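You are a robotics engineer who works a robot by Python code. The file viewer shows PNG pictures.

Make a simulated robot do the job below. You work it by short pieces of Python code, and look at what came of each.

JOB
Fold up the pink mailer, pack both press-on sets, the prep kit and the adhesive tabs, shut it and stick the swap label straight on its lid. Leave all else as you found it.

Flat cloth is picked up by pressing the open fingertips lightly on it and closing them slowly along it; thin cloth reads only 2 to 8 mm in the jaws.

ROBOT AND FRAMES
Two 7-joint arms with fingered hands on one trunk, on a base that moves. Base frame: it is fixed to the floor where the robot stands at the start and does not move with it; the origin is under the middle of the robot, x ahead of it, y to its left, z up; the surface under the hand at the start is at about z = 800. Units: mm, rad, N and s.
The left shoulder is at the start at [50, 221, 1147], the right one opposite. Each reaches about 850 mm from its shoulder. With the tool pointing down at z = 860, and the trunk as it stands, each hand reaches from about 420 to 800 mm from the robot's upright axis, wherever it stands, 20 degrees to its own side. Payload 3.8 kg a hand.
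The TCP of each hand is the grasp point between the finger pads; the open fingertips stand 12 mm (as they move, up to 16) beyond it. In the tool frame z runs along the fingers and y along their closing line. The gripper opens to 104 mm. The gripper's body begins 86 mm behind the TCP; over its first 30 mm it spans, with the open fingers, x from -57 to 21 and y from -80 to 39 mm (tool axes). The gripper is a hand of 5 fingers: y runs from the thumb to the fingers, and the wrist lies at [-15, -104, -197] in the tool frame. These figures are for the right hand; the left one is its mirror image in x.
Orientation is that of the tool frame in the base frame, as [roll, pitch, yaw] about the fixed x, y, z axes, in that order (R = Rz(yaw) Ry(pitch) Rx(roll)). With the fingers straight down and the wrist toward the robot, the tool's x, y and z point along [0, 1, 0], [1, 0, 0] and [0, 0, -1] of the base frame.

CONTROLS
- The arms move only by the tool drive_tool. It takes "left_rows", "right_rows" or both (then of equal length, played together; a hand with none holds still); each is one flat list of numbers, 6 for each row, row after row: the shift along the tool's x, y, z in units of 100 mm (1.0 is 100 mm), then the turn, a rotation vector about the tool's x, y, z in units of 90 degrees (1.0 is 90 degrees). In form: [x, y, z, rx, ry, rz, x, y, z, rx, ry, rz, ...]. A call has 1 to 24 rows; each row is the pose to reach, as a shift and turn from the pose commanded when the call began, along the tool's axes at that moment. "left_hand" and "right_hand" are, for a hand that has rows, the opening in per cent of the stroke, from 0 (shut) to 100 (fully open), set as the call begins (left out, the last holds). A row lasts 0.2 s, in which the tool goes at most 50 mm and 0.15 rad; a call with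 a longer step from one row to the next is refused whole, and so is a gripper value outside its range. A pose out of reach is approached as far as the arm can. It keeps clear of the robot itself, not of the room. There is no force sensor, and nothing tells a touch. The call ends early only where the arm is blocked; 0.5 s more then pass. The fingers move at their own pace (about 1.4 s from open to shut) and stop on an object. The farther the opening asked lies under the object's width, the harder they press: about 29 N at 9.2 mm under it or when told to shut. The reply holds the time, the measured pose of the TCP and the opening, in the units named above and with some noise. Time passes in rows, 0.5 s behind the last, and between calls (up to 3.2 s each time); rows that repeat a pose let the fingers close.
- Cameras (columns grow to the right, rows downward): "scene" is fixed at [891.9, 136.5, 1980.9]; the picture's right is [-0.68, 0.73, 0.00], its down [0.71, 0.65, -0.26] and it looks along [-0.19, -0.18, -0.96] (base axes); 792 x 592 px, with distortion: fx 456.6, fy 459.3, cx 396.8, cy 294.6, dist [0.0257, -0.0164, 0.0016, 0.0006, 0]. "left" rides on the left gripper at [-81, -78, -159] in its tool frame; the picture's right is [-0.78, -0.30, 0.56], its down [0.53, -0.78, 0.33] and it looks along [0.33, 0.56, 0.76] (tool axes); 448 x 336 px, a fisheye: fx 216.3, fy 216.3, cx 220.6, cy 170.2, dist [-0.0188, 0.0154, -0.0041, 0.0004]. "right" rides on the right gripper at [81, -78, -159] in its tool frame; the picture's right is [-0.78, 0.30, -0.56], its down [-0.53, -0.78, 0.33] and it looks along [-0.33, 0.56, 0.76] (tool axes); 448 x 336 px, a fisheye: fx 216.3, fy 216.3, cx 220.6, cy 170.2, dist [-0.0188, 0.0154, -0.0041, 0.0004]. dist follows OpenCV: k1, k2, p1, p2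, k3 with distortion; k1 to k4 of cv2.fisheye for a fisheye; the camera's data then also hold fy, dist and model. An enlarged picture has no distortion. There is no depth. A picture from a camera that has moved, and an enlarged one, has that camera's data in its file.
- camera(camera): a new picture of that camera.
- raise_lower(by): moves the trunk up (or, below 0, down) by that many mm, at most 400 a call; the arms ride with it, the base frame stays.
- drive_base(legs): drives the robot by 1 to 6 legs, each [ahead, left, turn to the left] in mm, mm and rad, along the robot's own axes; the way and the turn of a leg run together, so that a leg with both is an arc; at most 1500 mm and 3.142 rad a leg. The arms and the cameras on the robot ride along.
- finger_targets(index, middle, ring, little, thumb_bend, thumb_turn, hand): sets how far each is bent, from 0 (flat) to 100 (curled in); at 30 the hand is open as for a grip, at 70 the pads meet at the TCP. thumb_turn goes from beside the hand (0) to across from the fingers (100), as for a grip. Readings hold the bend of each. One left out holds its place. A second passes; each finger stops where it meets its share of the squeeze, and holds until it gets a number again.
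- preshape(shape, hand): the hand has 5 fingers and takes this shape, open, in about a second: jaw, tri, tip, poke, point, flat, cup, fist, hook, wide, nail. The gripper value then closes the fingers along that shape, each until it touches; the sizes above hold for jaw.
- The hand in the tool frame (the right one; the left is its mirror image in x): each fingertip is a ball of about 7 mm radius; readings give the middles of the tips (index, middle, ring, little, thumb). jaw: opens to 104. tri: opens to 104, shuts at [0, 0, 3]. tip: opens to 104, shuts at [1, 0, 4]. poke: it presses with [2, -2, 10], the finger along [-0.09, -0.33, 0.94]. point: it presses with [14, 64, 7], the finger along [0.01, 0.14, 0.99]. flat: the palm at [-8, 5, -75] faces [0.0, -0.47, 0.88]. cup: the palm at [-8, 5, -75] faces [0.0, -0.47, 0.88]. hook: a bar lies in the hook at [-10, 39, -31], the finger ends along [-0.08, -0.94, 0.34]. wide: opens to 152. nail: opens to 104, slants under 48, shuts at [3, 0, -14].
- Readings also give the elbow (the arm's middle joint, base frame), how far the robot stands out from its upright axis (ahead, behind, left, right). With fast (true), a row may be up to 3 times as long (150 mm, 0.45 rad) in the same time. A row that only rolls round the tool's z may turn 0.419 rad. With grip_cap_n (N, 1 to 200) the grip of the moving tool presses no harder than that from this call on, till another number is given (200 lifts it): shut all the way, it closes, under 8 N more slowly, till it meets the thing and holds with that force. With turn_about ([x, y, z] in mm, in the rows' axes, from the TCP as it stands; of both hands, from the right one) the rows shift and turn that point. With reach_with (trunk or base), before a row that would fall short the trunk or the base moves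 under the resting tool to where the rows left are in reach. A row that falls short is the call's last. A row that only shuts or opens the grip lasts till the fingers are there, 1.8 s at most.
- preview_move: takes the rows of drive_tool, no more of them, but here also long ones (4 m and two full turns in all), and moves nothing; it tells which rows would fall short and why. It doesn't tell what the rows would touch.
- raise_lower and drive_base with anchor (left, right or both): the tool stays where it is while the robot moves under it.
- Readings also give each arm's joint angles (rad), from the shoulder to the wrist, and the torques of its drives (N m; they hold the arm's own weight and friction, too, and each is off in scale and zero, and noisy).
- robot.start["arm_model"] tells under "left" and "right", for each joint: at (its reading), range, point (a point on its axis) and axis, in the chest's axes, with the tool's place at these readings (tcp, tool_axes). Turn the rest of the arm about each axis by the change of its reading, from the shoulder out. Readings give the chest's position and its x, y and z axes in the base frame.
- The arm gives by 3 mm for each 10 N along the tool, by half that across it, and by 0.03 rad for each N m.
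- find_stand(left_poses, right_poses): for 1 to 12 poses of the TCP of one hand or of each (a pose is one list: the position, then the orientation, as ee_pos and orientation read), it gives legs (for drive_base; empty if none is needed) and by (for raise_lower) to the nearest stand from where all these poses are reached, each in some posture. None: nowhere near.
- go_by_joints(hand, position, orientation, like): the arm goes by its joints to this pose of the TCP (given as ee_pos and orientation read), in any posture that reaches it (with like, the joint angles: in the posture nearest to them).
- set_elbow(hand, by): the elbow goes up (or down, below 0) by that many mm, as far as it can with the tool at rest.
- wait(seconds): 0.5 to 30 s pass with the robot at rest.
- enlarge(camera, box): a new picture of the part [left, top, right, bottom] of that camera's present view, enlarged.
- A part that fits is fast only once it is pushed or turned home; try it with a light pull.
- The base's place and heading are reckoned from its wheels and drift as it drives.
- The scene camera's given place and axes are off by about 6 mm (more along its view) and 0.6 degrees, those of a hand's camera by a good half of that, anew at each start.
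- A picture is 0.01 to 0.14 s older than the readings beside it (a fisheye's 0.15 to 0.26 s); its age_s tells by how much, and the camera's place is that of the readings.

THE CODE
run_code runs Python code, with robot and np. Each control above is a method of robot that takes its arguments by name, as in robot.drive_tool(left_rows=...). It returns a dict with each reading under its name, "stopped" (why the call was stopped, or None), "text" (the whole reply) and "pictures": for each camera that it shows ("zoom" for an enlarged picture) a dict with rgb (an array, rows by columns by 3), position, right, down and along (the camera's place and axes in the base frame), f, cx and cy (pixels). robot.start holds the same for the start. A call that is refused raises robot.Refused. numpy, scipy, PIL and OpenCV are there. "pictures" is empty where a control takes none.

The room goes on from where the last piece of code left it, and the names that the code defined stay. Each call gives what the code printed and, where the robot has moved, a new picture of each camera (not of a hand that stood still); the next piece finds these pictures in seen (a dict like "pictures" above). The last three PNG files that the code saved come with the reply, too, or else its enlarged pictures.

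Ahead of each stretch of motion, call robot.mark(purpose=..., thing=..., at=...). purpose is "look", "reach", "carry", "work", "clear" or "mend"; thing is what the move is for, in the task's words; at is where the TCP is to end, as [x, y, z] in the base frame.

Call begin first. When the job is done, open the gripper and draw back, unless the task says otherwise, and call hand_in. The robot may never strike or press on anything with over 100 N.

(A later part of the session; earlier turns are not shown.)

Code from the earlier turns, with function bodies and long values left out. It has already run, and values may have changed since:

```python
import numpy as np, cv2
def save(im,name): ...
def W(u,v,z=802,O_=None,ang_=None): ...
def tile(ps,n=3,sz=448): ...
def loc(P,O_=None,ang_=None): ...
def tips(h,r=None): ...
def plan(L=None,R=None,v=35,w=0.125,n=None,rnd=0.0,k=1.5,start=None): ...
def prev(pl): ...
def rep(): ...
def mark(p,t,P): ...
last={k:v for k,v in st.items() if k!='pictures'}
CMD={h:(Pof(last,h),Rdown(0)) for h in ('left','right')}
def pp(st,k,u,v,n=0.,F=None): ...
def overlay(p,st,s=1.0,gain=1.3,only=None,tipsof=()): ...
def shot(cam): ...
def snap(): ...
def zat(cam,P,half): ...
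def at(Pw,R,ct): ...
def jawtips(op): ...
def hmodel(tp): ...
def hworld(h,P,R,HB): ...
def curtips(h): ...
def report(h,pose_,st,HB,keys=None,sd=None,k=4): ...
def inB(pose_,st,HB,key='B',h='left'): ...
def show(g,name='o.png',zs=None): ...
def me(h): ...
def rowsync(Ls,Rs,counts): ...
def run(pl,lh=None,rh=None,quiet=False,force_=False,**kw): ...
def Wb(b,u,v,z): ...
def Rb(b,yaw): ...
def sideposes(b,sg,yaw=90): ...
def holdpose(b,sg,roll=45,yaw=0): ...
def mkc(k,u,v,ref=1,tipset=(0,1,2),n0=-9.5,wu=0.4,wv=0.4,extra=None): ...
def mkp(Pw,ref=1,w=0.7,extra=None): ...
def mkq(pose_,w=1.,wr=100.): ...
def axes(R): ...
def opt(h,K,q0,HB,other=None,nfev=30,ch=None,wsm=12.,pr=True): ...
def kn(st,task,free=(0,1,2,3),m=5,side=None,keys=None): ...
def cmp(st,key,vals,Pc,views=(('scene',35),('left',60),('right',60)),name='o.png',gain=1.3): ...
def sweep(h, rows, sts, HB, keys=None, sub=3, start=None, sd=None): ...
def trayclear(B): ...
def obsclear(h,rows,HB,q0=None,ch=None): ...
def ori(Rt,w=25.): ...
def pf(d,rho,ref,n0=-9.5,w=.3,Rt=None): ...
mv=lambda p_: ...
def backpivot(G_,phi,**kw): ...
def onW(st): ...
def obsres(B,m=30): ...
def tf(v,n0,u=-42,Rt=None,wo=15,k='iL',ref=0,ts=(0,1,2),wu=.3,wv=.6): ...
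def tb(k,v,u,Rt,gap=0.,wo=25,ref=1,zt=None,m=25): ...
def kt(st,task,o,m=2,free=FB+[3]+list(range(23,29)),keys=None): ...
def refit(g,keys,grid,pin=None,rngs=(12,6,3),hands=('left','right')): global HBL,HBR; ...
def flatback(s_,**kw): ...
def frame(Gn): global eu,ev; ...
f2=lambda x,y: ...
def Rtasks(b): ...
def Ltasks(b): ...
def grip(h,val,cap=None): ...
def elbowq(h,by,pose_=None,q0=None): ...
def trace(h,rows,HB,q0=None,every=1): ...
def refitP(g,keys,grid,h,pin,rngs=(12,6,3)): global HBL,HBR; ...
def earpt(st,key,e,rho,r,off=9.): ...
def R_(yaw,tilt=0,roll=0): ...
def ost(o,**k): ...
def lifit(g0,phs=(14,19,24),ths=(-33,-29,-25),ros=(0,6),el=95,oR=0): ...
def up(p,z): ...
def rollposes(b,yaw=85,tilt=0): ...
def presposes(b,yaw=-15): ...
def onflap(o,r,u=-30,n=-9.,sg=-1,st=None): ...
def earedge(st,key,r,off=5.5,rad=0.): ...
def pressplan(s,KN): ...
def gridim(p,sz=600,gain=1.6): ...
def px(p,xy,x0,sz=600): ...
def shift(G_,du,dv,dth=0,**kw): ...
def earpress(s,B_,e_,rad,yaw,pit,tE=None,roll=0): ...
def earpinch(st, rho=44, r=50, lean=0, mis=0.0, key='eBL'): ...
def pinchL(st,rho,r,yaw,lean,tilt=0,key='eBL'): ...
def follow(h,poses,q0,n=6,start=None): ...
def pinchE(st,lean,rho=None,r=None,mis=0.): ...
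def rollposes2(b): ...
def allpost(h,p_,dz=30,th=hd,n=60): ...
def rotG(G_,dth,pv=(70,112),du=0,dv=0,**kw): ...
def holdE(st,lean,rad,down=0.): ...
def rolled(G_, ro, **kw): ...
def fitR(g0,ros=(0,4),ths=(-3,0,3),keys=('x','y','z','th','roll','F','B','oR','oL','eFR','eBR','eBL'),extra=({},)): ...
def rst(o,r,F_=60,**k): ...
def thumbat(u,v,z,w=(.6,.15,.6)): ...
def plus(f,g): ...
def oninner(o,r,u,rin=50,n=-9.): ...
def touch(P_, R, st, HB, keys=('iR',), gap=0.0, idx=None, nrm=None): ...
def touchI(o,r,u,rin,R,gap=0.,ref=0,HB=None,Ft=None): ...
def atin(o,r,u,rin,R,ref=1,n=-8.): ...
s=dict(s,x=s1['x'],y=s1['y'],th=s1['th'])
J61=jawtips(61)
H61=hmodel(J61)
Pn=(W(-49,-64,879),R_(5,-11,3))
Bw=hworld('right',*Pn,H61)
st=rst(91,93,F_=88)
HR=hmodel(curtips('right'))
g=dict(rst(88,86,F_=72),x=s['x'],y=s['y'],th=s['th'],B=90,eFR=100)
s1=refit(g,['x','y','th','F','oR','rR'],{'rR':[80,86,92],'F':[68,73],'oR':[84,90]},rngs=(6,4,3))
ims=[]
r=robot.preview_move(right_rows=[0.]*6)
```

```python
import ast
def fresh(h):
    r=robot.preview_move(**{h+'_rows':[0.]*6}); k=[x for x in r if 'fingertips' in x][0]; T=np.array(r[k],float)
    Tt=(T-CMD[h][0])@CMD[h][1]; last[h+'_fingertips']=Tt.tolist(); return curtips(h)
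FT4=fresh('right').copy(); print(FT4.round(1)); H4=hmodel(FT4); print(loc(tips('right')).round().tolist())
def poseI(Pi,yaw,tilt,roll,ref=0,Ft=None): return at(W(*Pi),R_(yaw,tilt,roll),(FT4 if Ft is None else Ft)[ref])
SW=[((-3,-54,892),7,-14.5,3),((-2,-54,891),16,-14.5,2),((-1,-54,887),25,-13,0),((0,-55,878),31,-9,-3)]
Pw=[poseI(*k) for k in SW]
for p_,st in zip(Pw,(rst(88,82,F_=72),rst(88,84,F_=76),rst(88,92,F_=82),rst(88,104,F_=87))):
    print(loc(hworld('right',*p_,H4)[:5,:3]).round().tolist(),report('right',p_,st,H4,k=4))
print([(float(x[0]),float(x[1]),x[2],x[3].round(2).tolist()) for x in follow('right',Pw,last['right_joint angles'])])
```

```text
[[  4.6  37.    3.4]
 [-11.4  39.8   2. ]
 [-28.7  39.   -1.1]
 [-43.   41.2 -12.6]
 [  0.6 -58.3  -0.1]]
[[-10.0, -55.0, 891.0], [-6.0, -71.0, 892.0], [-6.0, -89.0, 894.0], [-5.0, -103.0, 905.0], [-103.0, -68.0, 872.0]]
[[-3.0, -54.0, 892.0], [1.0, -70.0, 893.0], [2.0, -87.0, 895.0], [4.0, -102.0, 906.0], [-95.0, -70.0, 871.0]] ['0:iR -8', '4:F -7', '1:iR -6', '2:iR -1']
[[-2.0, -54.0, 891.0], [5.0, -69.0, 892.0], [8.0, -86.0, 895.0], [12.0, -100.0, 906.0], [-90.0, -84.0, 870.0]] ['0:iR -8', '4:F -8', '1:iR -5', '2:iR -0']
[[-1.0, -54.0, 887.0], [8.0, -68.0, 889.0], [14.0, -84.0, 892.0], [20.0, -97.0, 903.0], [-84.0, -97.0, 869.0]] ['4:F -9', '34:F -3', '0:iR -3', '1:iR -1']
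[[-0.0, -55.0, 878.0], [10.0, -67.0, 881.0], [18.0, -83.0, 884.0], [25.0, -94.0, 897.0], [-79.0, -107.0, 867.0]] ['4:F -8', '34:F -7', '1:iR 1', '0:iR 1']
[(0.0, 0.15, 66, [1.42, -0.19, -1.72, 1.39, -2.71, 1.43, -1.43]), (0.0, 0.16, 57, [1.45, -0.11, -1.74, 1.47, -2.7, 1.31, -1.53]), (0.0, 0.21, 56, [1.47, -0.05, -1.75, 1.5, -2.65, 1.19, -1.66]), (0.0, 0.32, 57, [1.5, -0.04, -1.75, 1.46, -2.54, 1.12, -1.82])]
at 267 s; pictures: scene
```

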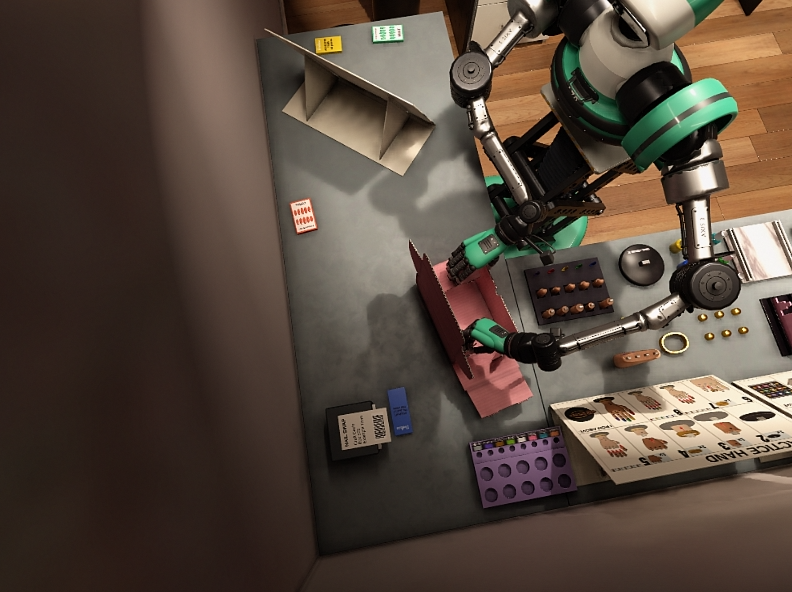

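```python
SW=[((-10,-54,893.5),8,-18,2),((-9.5,-54,893),17,-18,1),((-9,-54,889),27,-15.5,0),((-8,-55,880),35,-10,-3)]
Pw=[poseI(*k) for k in SW]
for p_,st in zip(Pw,(rst(88,85,F_=72),rst(88,86,F_=76),rst(88,92,F_=82),rst(88,104,F_=88))):
    print(loc(hworld('right',*p_,H4)[:5,:3]).round().tolist(),report('right',p_,st,H4,k=4))
print([(float(x[0]),float(x[1]),x[2],x[3][4].round(2)) for x in follow('right',Pw,last['right_joint angles'])])
Ld=up(CMD['left'],-4); pl=rowsync([Ld]*4,Pw,[3,2,2,3]); prev(pl)
run(pl)
FT4=fresh('right').copy(); print(FT4.round()); H4=hmodel(FT4)
def zo(st,views,name='o.png',gain=1.7,only=None):
    ims=[]
    for c,P_,hf in views:
        p=zat(c,P_,hf); ims.append(overlay(p,st,600/p['rgb'].shape[1],gain=gain,only=only,tipsof=('right','left')))
    save(tile(ims,3,600),name)
g=dict(rst(86,104,F_=86),B=90,eFR=92)
s1=refit(g,['x','y','th','F','oR','rR'],{'rR':[95,108],'F':[76,82,88],'th':[s['th'],s['th']+3]},rngs=(8,4,3)); show(s1)
zo(s1,(('right',tips('right')[4],70),('left',pp(s1,'iR',0,-215),60),('scene',pp(s1,'iR',0,-230),45)),'o2.png'); print(loc(tips('right')).round().tolist())
```

```text
[[-10.0, -54.0, 894.0], [-5.0, -70.0, 895.0], [-4.0, -87.0, 897.0], [-4.0, -102.0, 908.0], [-100.0, -71.0, 867.0]] ['0:iR -5', '4:F -4', '34:F -2', '1:iR -1']
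[[-10.0, -54.0, 893.0], [-3.0, -69.0, 895.0], [1.0, -86.0, 897.0], [4.0, -100.0, 909.0], [-96.0, -85.0, 867.0]] ['0:iR -4', '34:F -4', '4:F -4', '1:iR -1']
[[-9.0, -54.0, 889.0], [0.0, -67.0, 891.0], [7.0, -83.0, 894.0], [12.0, -97.0, 905.0], [-90.0, -100.0, 867.0]] ['34:F -4', '4:F -3', '0:iR -1', '1:iR 1']
[[-8.0, -55.0, 880.0], [3.0, -67.0, 883.0], [12.0, -82.0, 886.0], [19.0, -93.0, 899.0], [-83.0, -112.0, 867.0]] ['34:F -4', '4:F -3', '0:iR 3', '1:iR 3']
[(0.0, 0.1, 66, np.float64(-2.77)), (0.0, 0.09, 57, np.float64(-2.77)), (0.0, 0.16, 56, np.float64(-2.71)), (0.0, 0.32, 59, np.float64(-2.54))]
PREVIEW every row is in reach
left fingertips at the last pose, as now bent (base frame): [[640.0, 156.0, 826.0], [654.0, 152.0, 833.0], [665.0, 151.0, 846.0], [662.0, 112.0, 863.0], [647.0, 167.0, 829.0]]
right fingertips at the last pose, as now bent (base frame): [[555.0, 31.0, 880.0], [560.0, 16.0, 883.0], [561.0, -1.0, 886.0], [563.0, -15.0, 899.0], [462.0, 10.0, 867.0]]
L loc [ 20.   94.8 839.9] dev [ 0.6 -0.6  9.2] drot [ 0.1 -0.4  0.1] open 0.5 q [ 0.73  1.24 -0.85  1.47  2.04 -0.79 -1.88] elb [ 290.  415. 1094.]
R loc [-37.6 -79.  885.3] dev [-1.7  0.8  8.2] drot [ 0.4 -1.7 -0. ] open 60.7 q [ 1.5   0.   -1.75  1.54 -2.59  1.08 -1.84] elb [ 238. -295. 1120.]
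  sign clr 60 chest [-2.8, -1.7, 1183.3] t 269.3 stopped None
[[  5.  38.   3.]
 [-12.  37.   2.]
 [-28.  38.  -1.]
 [-43.  40. -14.]
 [ -0. -39.   2.]]
{'x': 586.8, 'y': 74.91, 'th': -22.79, 'F': 75.05, 'oR': 81.84, 'rR': 93.49} n 133 rms 0.83
[[-10.0, -53.0, 889.0], [-1.0, -68.0, 891.0], [8.0, -81.0, 895.0], [16.0, -93.0, 909.0], [-68.0, -101.0, 875.0]]
at 269 s; pictures: scene, right, o.png, o2.png
```

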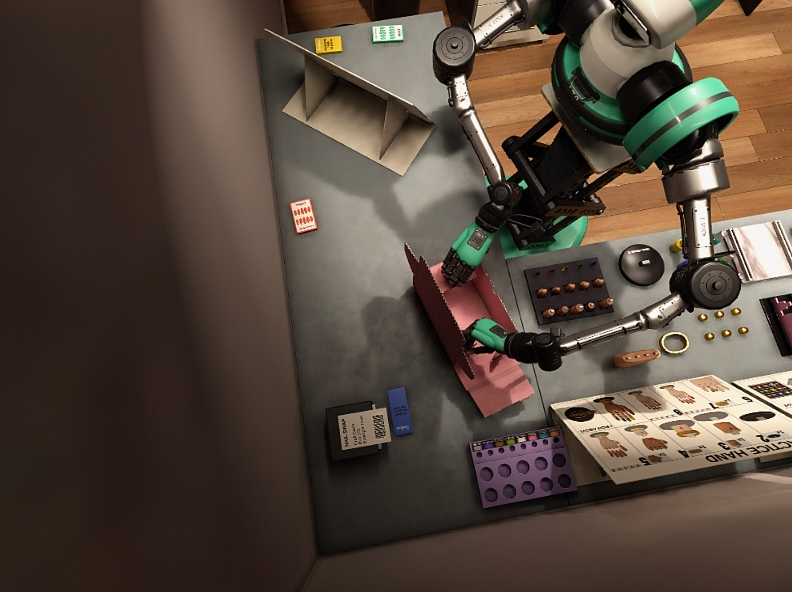

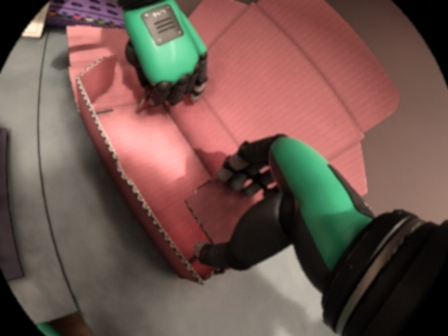

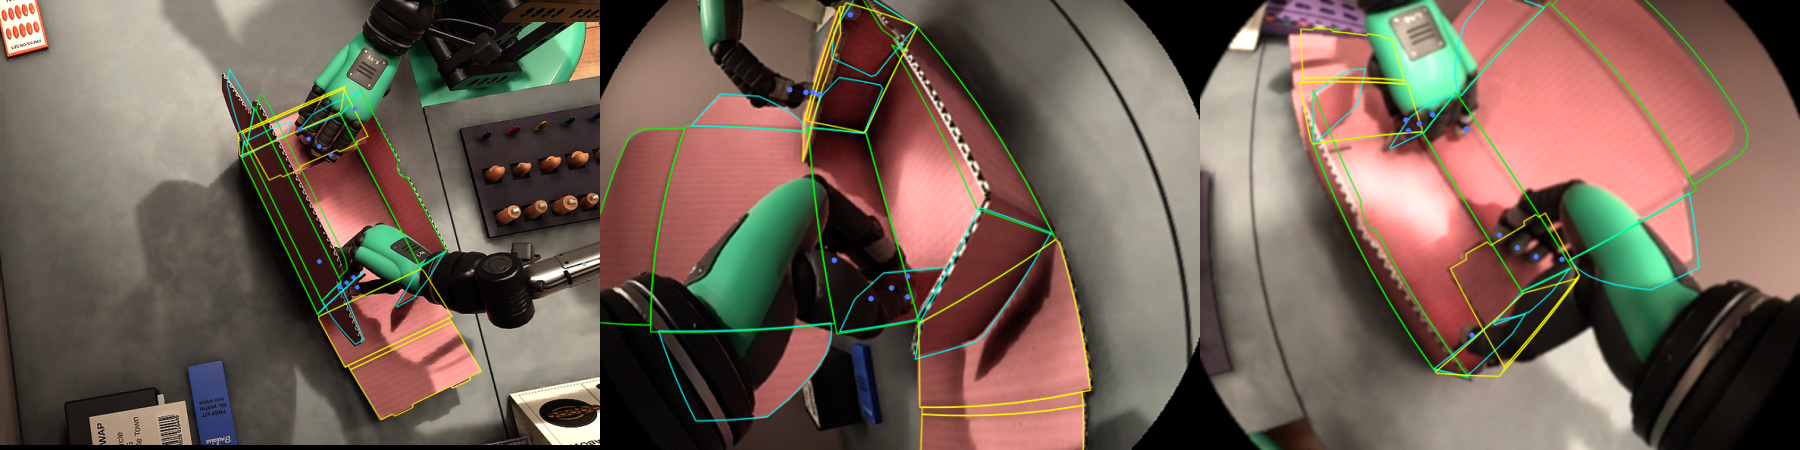

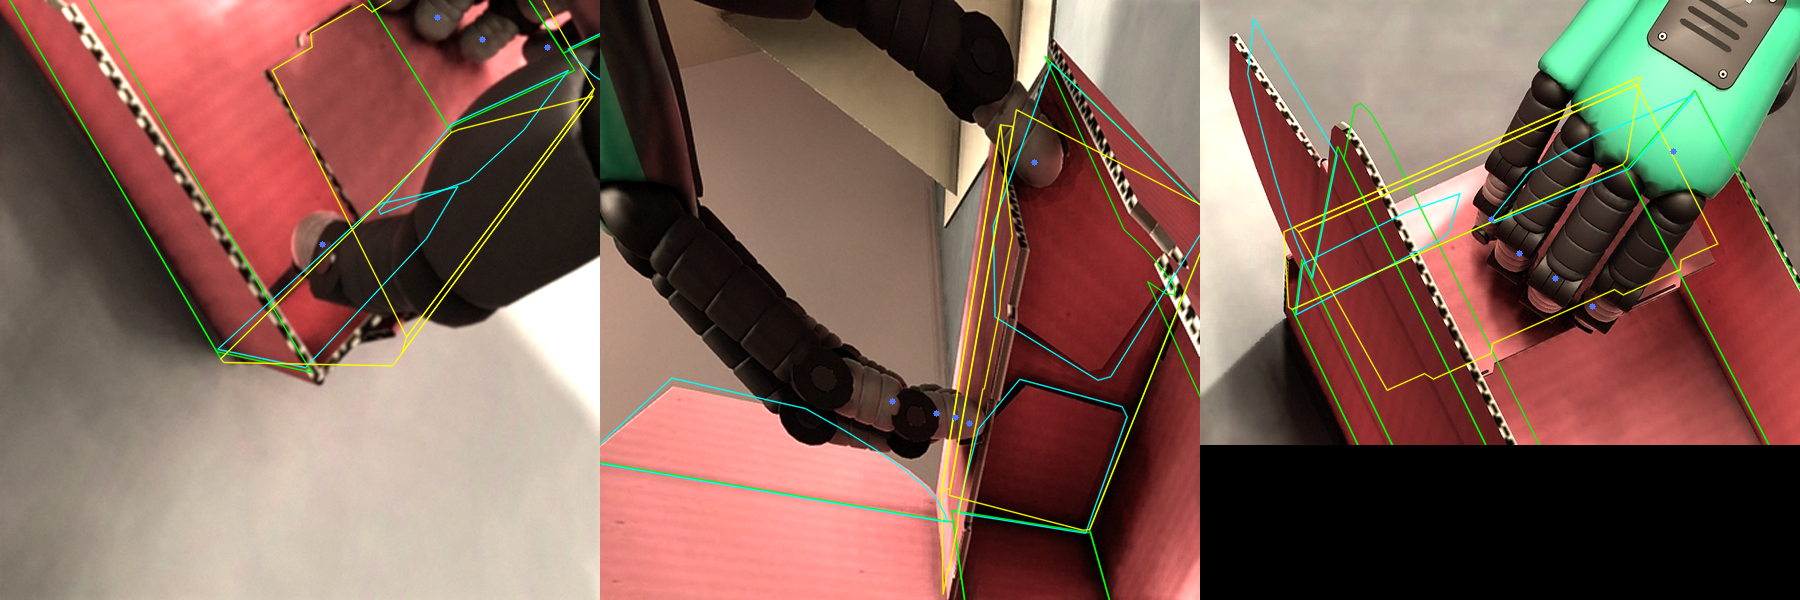

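```python
import inspect, os
snap()
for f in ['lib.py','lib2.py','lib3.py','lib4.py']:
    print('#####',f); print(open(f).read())
print(s)
```

```text
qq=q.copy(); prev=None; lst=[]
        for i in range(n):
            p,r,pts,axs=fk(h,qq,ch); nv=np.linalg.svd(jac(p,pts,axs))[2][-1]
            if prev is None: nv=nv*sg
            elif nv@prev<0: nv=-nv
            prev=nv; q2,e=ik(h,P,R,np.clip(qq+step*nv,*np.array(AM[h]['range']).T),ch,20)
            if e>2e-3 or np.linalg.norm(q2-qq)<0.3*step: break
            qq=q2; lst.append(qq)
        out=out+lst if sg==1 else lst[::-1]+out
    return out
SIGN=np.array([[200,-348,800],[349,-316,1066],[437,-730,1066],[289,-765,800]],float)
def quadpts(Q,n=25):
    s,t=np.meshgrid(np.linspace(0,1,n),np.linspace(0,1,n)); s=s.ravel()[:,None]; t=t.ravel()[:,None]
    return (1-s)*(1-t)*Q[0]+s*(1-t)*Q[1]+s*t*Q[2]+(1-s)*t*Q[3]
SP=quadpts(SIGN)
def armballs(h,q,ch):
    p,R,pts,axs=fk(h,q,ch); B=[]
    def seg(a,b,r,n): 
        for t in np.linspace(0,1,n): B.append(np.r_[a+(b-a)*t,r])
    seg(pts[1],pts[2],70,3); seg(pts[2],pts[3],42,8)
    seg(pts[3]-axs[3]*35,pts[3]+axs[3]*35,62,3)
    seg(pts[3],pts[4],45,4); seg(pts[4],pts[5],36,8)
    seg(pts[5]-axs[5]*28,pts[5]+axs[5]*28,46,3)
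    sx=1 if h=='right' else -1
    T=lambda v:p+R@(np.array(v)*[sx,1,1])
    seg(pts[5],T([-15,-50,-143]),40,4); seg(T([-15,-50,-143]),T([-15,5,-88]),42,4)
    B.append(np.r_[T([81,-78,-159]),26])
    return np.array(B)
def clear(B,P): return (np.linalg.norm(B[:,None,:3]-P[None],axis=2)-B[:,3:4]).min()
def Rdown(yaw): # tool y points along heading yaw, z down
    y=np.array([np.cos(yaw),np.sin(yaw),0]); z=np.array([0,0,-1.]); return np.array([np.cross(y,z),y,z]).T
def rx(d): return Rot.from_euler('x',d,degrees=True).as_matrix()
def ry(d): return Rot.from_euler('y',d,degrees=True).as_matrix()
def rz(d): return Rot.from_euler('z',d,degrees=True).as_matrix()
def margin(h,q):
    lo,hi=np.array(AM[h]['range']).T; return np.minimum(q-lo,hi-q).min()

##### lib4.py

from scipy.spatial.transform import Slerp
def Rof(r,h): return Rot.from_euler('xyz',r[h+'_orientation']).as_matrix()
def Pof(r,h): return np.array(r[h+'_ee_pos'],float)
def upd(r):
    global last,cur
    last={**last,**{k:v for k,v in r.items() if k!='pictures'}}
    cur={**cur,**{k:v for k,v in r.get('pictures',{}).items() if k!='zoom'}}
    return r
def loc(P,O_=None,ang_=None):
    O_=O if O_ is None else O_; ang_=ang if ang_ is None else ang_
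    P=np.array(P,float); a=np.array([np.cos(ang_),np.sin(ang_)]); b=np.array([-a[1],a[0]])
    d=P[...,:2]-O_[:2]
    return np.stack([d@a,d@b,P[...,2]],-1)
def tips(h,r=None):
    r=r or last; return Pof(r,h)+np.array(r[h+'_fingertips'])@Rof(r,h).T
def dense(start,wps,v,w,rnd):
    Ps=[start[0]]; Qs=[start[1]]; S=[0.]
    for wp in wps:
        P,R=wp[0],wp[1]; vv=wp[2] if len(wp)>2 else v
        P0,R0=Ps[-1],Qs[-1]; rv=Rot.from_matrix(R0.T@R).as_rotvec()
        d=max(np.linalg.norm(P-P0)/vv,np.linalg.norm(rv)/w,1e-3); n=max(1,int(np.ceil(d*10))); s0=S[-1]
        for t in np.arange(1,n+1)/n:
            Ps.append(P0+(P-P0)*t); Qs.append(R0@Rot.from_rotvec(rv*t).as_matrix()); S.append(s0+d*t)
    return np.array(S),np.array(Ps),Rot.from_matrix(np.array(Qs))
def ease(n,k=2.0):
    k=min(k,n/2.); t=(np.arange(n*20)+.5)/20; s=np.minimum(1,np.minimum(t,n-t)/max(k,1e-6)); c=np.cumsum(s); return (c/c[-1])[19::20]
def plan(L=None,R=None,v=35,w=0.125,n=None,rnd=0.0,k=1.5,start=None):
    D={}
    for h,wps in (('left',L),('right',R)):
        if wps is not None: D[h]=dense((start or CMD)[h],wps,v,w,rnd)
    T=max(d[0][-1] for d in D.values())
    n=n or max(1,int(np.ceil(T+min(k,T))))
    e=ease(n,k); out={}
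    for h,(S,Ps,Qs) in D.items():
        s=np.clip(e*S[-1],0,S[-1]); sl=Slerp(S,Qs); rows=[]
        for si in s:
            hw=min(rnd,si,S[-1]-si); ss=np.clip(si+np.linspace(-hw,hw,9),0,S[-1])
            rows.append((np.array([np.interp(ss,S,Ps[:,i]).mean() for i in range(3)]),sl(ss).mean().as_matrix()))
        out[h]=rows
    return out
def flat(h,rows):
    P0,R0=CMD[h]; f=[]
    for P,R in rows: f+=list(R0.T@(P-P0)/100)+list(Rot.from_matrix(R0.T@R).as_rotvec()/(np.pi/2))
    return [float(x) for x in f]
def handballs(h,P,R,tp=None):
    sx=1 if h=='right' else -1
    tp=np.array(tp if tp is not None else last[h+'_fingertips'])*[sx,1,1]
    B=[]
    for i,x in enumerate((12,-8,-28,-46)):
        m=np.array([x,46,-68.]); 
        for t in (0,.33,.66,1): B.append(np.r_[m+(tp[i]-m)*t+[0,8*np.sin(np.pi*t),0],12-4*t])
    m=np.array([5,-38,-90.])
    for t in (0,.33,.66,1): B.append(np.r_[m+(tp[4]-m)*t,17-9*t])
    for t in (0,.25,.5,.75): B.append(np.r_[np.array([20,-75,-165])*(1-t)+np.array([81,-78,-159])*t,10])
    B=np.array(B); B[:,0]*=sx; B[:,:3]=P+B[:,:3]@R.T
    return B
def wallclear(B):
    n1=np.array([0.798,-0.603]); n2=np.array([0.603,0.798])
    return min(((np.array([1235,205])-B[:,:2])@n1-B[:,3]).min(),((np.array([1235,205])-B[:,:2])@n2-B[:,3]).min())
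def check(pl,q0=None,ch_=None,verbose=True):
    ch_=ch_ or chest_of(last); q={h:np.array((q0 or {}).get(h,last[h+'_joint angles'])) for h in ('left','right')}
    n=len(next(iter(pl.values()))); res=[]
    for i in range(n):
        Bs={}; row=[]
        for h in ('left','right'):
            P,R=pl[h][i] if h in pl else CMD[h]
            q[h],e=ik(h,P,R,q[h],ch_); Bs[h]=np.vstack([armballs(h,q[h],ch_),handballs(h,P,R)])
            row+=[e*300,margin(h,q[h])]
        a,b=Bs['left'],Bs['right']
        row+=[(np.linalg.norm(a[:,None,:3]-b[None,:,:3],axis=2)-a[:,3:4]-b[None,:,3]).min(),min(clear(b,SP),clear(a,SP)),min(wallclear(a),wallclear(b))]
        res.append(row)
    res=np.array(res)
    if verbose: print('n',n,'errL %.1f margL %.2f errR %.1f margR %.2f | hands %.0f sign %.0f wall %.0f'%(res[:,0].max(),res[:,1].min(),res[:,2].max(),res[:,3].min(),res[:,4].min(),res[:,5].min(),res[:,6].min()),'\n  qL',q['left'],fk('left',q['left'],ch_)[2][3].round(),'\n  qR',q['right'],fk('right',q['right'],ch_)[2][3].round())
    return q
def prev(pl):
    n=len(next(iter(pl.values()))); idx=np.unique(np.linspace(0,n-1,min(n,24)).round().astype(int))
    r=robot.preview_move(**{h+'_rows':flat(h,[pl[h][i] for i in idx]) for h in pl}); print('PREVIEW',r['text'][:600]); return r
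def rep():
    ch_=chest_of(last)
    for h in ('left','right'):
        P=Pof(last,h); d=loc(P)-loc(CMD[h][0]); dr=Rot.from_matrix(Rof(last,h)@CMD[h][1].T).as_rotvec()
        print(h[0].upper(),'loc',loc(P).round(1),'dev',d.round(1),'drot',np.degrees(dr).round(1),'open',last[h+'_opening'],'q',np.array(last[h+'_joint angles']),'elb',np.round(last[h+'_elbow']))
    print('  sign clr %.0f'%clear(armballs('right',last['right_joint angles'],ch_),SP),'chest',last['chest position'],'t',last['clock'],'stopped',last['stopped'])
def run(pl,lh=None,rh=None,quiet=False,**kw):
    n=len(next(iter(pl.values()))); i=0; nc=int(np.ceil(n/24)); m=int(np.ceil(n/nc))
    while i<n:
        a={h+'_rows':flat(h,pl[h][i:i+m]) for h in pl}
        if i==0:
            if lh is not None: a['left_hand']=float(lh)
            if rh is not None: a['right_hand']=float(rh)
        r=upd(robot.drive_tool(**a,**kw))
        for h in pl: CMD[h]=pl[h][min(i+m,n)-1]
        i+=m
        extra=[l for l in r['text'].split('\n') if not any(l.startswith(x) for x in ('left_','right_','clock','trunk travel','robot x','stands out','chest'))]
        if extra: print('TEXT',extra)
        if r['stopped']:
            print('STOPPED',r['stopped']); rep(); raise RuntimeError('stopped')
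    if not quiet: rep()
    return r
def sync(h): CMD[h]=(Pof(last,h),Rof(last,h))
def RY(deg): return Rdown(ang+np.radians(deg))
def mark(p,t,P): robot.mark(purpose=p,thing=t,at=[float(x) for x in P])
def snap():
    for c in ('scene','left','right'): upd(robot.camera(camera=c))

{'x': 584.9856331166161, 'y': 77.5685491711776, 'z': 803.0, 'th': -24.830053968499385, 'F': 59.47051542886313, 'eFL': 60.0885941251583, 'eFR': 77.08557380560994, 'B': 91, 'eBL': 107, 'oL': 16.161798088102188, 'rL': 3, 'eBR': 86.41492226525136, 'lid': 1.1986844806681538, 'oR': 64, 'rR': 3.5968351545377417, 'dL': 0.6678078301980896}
at 269 s; pictures: none, as the robot has not moved
```

```python
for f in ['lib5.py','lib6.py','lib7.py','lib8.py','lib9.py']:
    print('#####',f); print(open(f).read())
p=zat('scene',W(0,0,40),70)
pl_=shot('left'); pr_=shot('right')
from PIL import Image
Image.fromarray(p['rgb']).save('o.png'); Image.fromarray(pl_['rgb']).resize((896,672)).save('o2.png'); Image.fromarray(pr_['rgb']).resize((896,672)).save('o3.png')
```

```text
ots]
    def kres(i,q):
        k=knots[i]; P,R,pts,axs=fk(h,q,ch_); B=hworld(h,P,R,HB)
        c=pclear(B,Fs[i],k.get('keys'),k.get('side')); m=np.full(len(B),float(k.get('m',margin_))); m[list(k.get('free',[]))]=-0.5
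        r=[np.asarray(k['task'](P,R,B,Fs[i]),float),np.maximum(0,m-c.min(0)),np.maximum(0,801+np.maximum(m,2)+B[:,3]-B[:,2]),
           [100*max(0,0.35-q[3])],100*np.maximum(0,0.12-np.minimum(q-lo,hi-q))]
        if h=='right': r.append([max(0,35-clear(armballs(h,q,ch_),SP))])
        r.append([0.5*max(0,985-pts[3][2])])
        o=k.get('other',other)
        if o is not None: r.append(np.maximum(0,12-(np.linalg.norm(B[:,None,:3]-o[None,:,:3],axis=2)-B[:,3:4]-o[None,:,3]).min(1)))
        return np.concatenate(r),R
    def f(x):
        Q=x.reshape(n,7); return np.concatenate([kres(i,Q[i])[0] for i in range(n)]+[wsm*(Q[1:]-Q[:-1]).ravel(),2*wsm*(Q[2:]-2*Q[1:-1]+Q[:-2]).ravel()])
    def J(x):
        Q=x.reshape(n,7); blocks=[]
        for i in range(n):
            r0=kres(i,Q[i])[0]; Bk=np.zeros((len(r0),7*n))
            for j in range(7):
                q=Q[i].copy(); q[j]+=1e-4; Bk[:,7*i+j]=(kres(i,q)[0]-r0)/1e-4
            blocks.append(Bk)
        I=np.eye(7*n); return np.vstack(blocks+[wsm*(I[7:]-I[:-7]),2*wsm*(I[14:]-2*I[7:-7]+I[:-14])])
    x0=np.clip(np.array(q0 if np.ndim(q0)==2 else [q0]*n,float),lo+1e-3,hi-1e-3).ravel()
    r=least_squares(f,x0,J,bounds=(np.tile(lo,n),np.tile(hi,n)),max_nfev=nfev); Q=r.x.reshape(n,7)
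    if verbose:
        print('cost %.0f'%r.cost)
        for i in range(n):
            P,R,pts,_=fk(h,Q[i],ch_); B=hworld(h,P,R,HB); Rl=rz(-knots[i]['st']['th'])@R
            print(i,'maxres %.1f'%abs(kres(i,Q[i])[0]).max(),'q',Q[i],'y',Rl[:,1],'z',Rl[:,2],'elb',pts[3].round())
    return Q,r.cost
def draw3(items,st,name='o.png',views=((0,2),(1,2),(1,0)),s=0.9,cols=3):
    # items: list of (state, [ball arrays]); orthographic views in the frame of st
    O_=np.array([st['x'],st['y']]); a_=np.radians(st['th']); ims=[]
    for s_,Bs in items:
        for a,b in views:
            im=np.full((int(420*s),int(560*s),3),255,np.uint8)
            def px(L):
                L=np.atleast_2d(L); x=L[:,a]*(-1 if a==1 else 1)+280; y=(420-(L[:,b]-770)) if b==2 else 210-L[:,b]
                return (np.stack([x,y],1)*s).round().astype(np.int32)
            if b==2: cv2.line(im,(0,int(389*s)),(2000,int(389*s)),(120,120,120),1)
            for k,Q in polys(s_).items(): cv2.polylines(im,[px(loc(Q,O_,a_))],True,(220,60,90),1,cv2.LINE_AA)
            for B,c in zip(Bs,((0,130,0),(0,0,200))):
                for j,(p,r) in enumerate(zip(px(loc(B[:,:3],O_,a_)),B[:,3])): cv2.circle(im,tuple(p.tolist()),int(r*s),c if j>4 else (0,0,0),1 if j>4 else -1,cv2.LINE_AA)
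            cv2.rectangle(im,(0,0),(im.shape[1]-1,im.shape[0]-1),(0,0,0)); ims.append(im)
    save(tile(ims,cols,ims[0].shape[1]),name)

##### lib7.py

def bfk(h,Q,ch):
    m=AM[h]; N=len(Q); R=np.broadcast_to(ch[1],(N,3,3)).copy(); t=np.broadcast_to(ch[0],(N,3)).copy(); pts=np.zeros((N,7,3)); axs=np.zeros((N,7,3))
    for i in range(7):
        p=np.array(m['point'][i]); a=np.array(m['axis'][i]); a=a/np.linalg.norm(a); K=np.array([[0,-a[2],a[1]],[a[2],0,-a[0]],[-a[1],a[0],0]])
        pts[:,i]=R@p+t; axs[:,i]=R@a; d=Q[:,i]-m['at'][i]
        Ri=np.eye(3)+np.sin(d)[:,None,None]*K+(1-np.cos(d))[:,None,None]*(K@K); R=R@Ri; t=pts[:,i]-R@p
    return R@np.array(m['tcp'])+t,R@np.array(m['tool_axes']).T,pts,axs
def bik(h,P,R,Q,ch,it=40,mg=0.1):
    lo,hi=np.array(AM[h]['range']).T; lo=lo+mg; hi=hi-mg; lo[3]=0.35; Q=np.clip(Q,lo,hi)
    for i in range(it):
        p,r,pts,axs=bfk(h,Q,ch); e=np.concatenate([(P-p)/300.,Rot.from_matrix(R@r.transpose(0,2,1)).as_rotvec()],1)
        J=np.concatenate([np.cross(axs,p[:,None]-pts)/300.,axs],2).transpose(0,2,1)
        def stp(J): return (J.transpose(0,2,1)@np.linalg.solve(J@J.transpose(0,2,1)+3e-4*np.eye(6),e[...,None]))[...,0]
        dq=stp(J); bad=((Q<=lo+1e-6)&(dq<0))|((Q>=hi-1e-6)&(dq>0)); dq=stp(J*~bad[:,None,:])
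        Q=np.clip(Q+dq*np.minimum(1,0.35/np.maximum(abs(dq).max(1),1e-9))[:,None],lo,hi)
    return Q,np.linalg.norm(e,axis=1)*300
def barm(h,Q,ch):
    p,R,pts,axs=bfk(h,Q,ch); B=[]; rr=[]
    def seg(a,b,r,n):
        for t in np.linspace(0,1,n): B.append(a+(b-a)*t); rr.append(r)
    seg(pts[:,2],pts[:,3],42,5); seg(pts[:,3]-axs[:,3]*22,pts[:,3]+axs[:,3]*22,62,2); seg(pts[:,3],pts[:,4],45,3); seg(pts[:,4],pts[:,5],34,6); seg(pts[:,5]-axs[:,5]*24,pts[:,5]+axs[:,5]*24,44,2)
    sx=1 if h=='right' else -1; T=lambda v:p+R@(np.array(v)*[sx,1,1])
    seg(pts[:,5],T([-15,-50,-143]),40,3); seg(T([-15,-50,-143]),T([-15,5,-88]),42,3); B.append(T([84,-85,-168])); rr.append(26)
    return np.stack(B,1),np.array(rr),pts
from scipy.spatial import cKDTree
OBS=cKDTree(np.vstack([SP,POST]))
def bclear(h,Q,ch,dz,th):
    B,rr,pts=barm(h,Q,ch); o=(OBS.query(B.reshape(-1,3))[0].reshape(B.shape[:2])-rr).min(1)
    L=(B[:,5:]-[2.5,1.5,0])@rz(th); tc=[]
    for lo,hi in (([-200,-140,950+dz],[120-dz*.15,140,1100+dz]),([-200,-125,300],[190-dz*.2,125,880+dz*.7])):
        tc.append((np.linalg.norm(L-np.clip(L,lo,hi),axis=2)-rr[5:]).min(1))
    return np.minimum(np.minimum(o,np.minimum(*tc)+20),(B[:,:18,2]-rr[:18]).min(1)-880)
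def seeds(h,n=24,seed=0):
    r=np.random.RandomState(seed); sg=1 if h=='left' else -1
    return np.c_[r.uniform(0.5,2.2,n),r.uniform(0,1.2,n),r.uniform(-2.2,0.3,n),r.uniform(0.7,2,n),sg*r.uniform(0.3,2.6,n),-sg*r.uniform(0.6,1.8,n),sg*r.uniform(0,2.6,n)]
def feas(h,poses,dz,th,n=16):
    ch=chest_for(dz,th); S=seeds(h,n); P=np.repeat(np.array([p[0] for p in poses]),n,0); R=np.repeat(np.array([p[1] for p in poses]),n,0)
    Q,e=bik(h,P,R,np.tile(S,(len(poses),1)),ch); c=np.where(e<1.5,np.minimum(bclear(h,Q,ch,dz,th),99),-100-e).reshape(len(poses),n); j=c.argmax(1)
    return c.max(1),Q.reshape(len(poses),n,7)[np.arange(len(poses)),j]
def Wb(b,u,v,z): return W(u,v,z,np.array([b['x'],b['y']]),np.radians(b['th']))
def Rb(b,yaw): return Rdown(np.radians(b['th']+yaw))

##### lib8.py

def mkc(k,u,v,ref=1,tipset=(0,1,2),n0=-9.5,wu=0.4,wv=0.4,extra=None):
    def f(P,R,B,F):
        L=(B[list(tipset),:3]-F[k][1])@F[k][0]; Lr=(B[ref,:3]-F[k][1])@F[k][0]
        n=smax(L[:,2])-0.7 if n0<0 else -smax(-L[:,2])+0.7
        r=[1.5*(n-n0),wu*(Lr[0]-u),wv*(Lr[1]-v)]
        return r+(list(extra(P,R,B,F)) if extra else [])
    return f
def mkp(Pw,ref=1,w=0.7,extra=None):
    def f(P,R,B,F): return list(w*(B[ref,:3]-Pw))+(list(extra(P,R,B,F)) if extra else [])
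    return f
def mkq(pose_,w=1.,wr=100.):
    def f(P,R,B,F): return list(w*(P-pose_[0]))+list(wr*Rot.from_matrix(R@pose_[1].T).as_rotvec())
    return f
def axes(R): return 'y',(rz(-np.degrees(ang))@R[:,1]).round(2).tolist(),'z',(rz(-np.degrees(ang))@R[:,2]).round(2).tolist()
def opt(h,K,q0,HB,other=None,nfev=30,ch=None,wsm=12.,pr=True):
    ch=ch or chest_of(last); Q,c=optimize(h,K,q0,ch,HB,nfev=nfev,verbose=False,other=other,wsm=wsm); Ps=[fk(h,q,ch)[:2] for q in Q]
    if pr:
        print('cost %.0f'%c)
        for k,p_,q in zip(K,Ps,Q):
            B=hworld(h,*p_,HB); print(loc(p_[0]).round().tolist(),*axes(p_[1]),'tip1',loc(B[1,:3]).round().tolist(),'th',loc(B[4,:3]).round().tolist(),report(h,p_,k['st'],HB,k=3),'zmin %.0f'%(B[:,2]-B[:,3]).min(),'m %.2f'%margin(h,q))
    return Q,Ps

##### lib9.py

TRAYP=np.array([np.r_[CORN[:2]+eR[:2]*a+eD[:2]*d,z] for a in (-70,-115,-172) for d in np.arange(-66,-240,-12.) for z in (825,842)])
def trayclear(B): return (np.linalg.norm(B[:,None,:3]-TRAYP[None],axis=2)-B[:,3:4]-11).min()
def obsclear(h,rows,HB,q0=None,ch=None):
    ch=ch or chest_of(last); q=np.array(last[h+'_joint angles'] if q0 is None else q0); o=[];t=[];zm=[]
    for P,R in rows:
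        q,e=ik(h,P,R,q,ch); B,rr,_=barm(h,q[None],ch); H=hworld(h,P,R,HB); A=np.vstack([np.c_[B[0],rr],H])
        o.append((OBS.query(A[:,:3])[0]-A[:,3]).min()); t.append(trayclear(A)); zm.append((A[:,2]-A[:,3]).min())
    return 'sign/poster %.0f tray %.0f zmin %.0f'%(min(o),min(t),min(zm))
at 269 s; pictures: o.png, o2.png, o3.png
```

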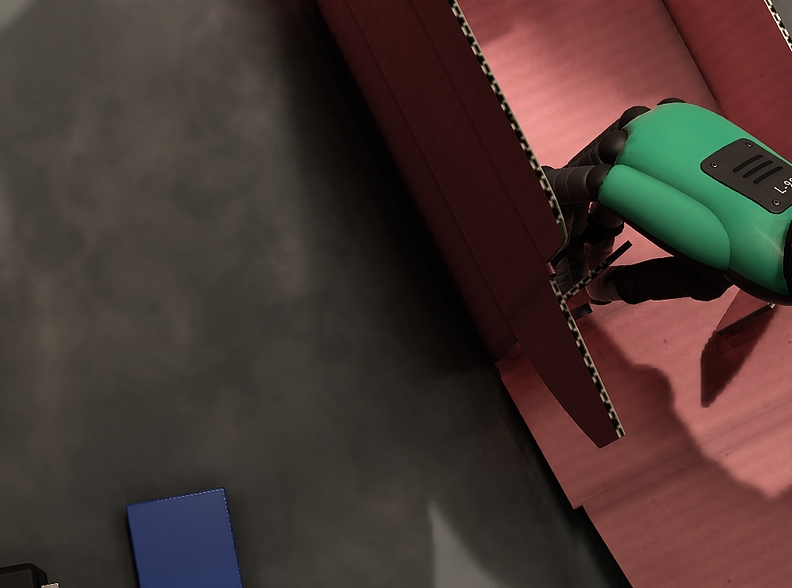

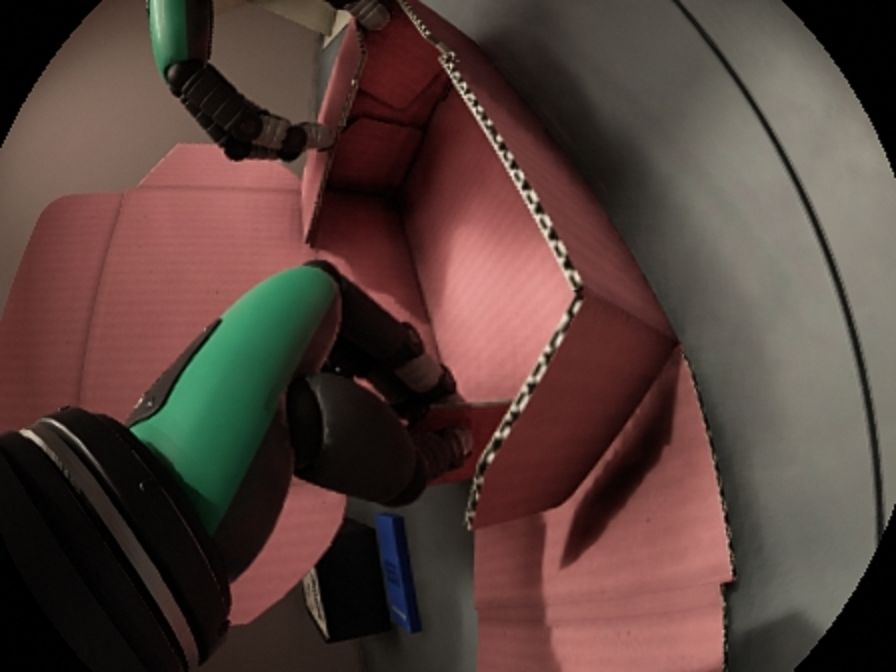

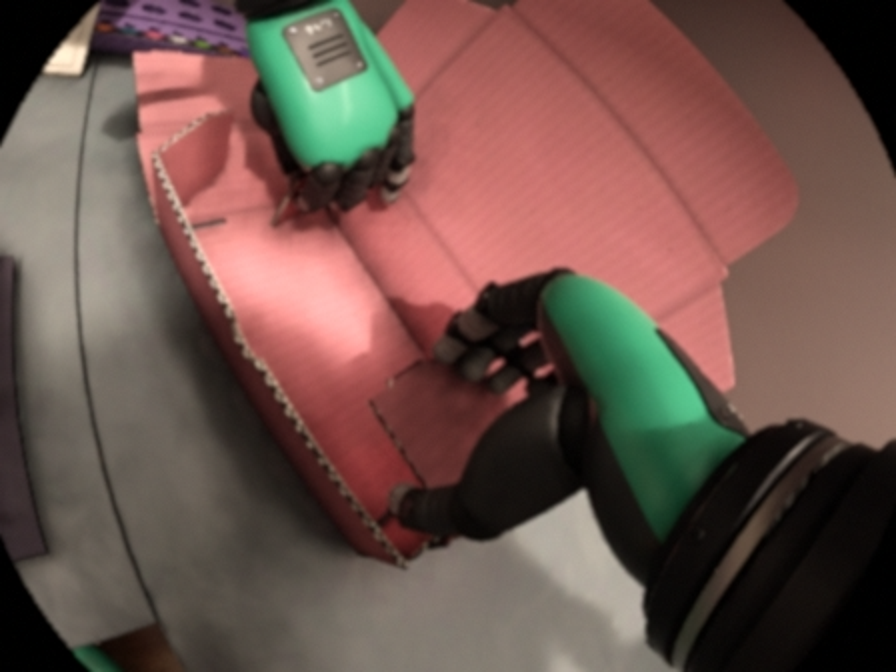

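```python
g=dict(s,x=586.8,y=74.9,th=-22.8,F=73,B=90,oR=83,rR=92,eFR=88,eBR=88)
frame(g)
print(fresh('right').round(),fresh('left').round())
rep()
print('R tips',loc(tips('right')).round()); print('L tips',loc(tips('left')).round())
print(axes(CMD['right'][1]),axes(CMD['left'][1]))
zo(g,[('scene',W(0,-20,860),75),('left',W(-20,-100,860),50),('right',W(-40,-80,870),70),('scene',W(-30,-100,870),35),('left',W(-60,40,850),120),('right',W(0,40,850),110)])
```

```text
[[  5.  38.   3.]
 [-12.  37.   2.]
 [-28.  38.  -1.]
 [-43.  40. -14.]
 [ -0. -39.   2.]] [[  5.   1.   3.]
 [-10.  -1.   4.]
 [-28.  -1.  -1.]
 [-43.  38. -11.]
 [ -0. -13.   2.]]
L loc [ 20.6  95.8 839.9] dev [ 0.6 -0.6  9.2] drot [ 0.1 -0.4  0.1] open 0.5 q [ 0.73  1.24 -0.85  1.47  2.04 -0.79 -1.88] elb [ 290.  415. 1094.]
R loc [-43.  -75.9 885.3] dev [-1.7  0.9  8.2] drot [ 0.4 -1.7 -0. ] open 60.7 q [ 1.5   0.   -1.75  1.54 -2.59  1.08 -1.84] elb [ 238. -295. 1120.]
  sign clr 60 chest [-2.8, -1.7, 1183.3] t 269.3 stopped None
R tips [[-14. -51. 889.]
 [ -6. -66. 891.]
 [  3. -80. 895.]
 [ 10. -92. 909.]
 [-74. -97. 875.]]
L tips [[ 18.  95. 835.]
 [ 31.  98. 842.]
 [ 43. 100. 855.]
 [ 55.  63. 872.]
 [ 20. 109. 838.]]
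('y', [0.83, 0.54, 0.17], 'z', [0.17, 0.05, -0.98]) ('y', [0.14, -0.99, -0.0], 'z', [0.52, 0.07, -0.85])
at 269 s; pictures: scene, o.png
```

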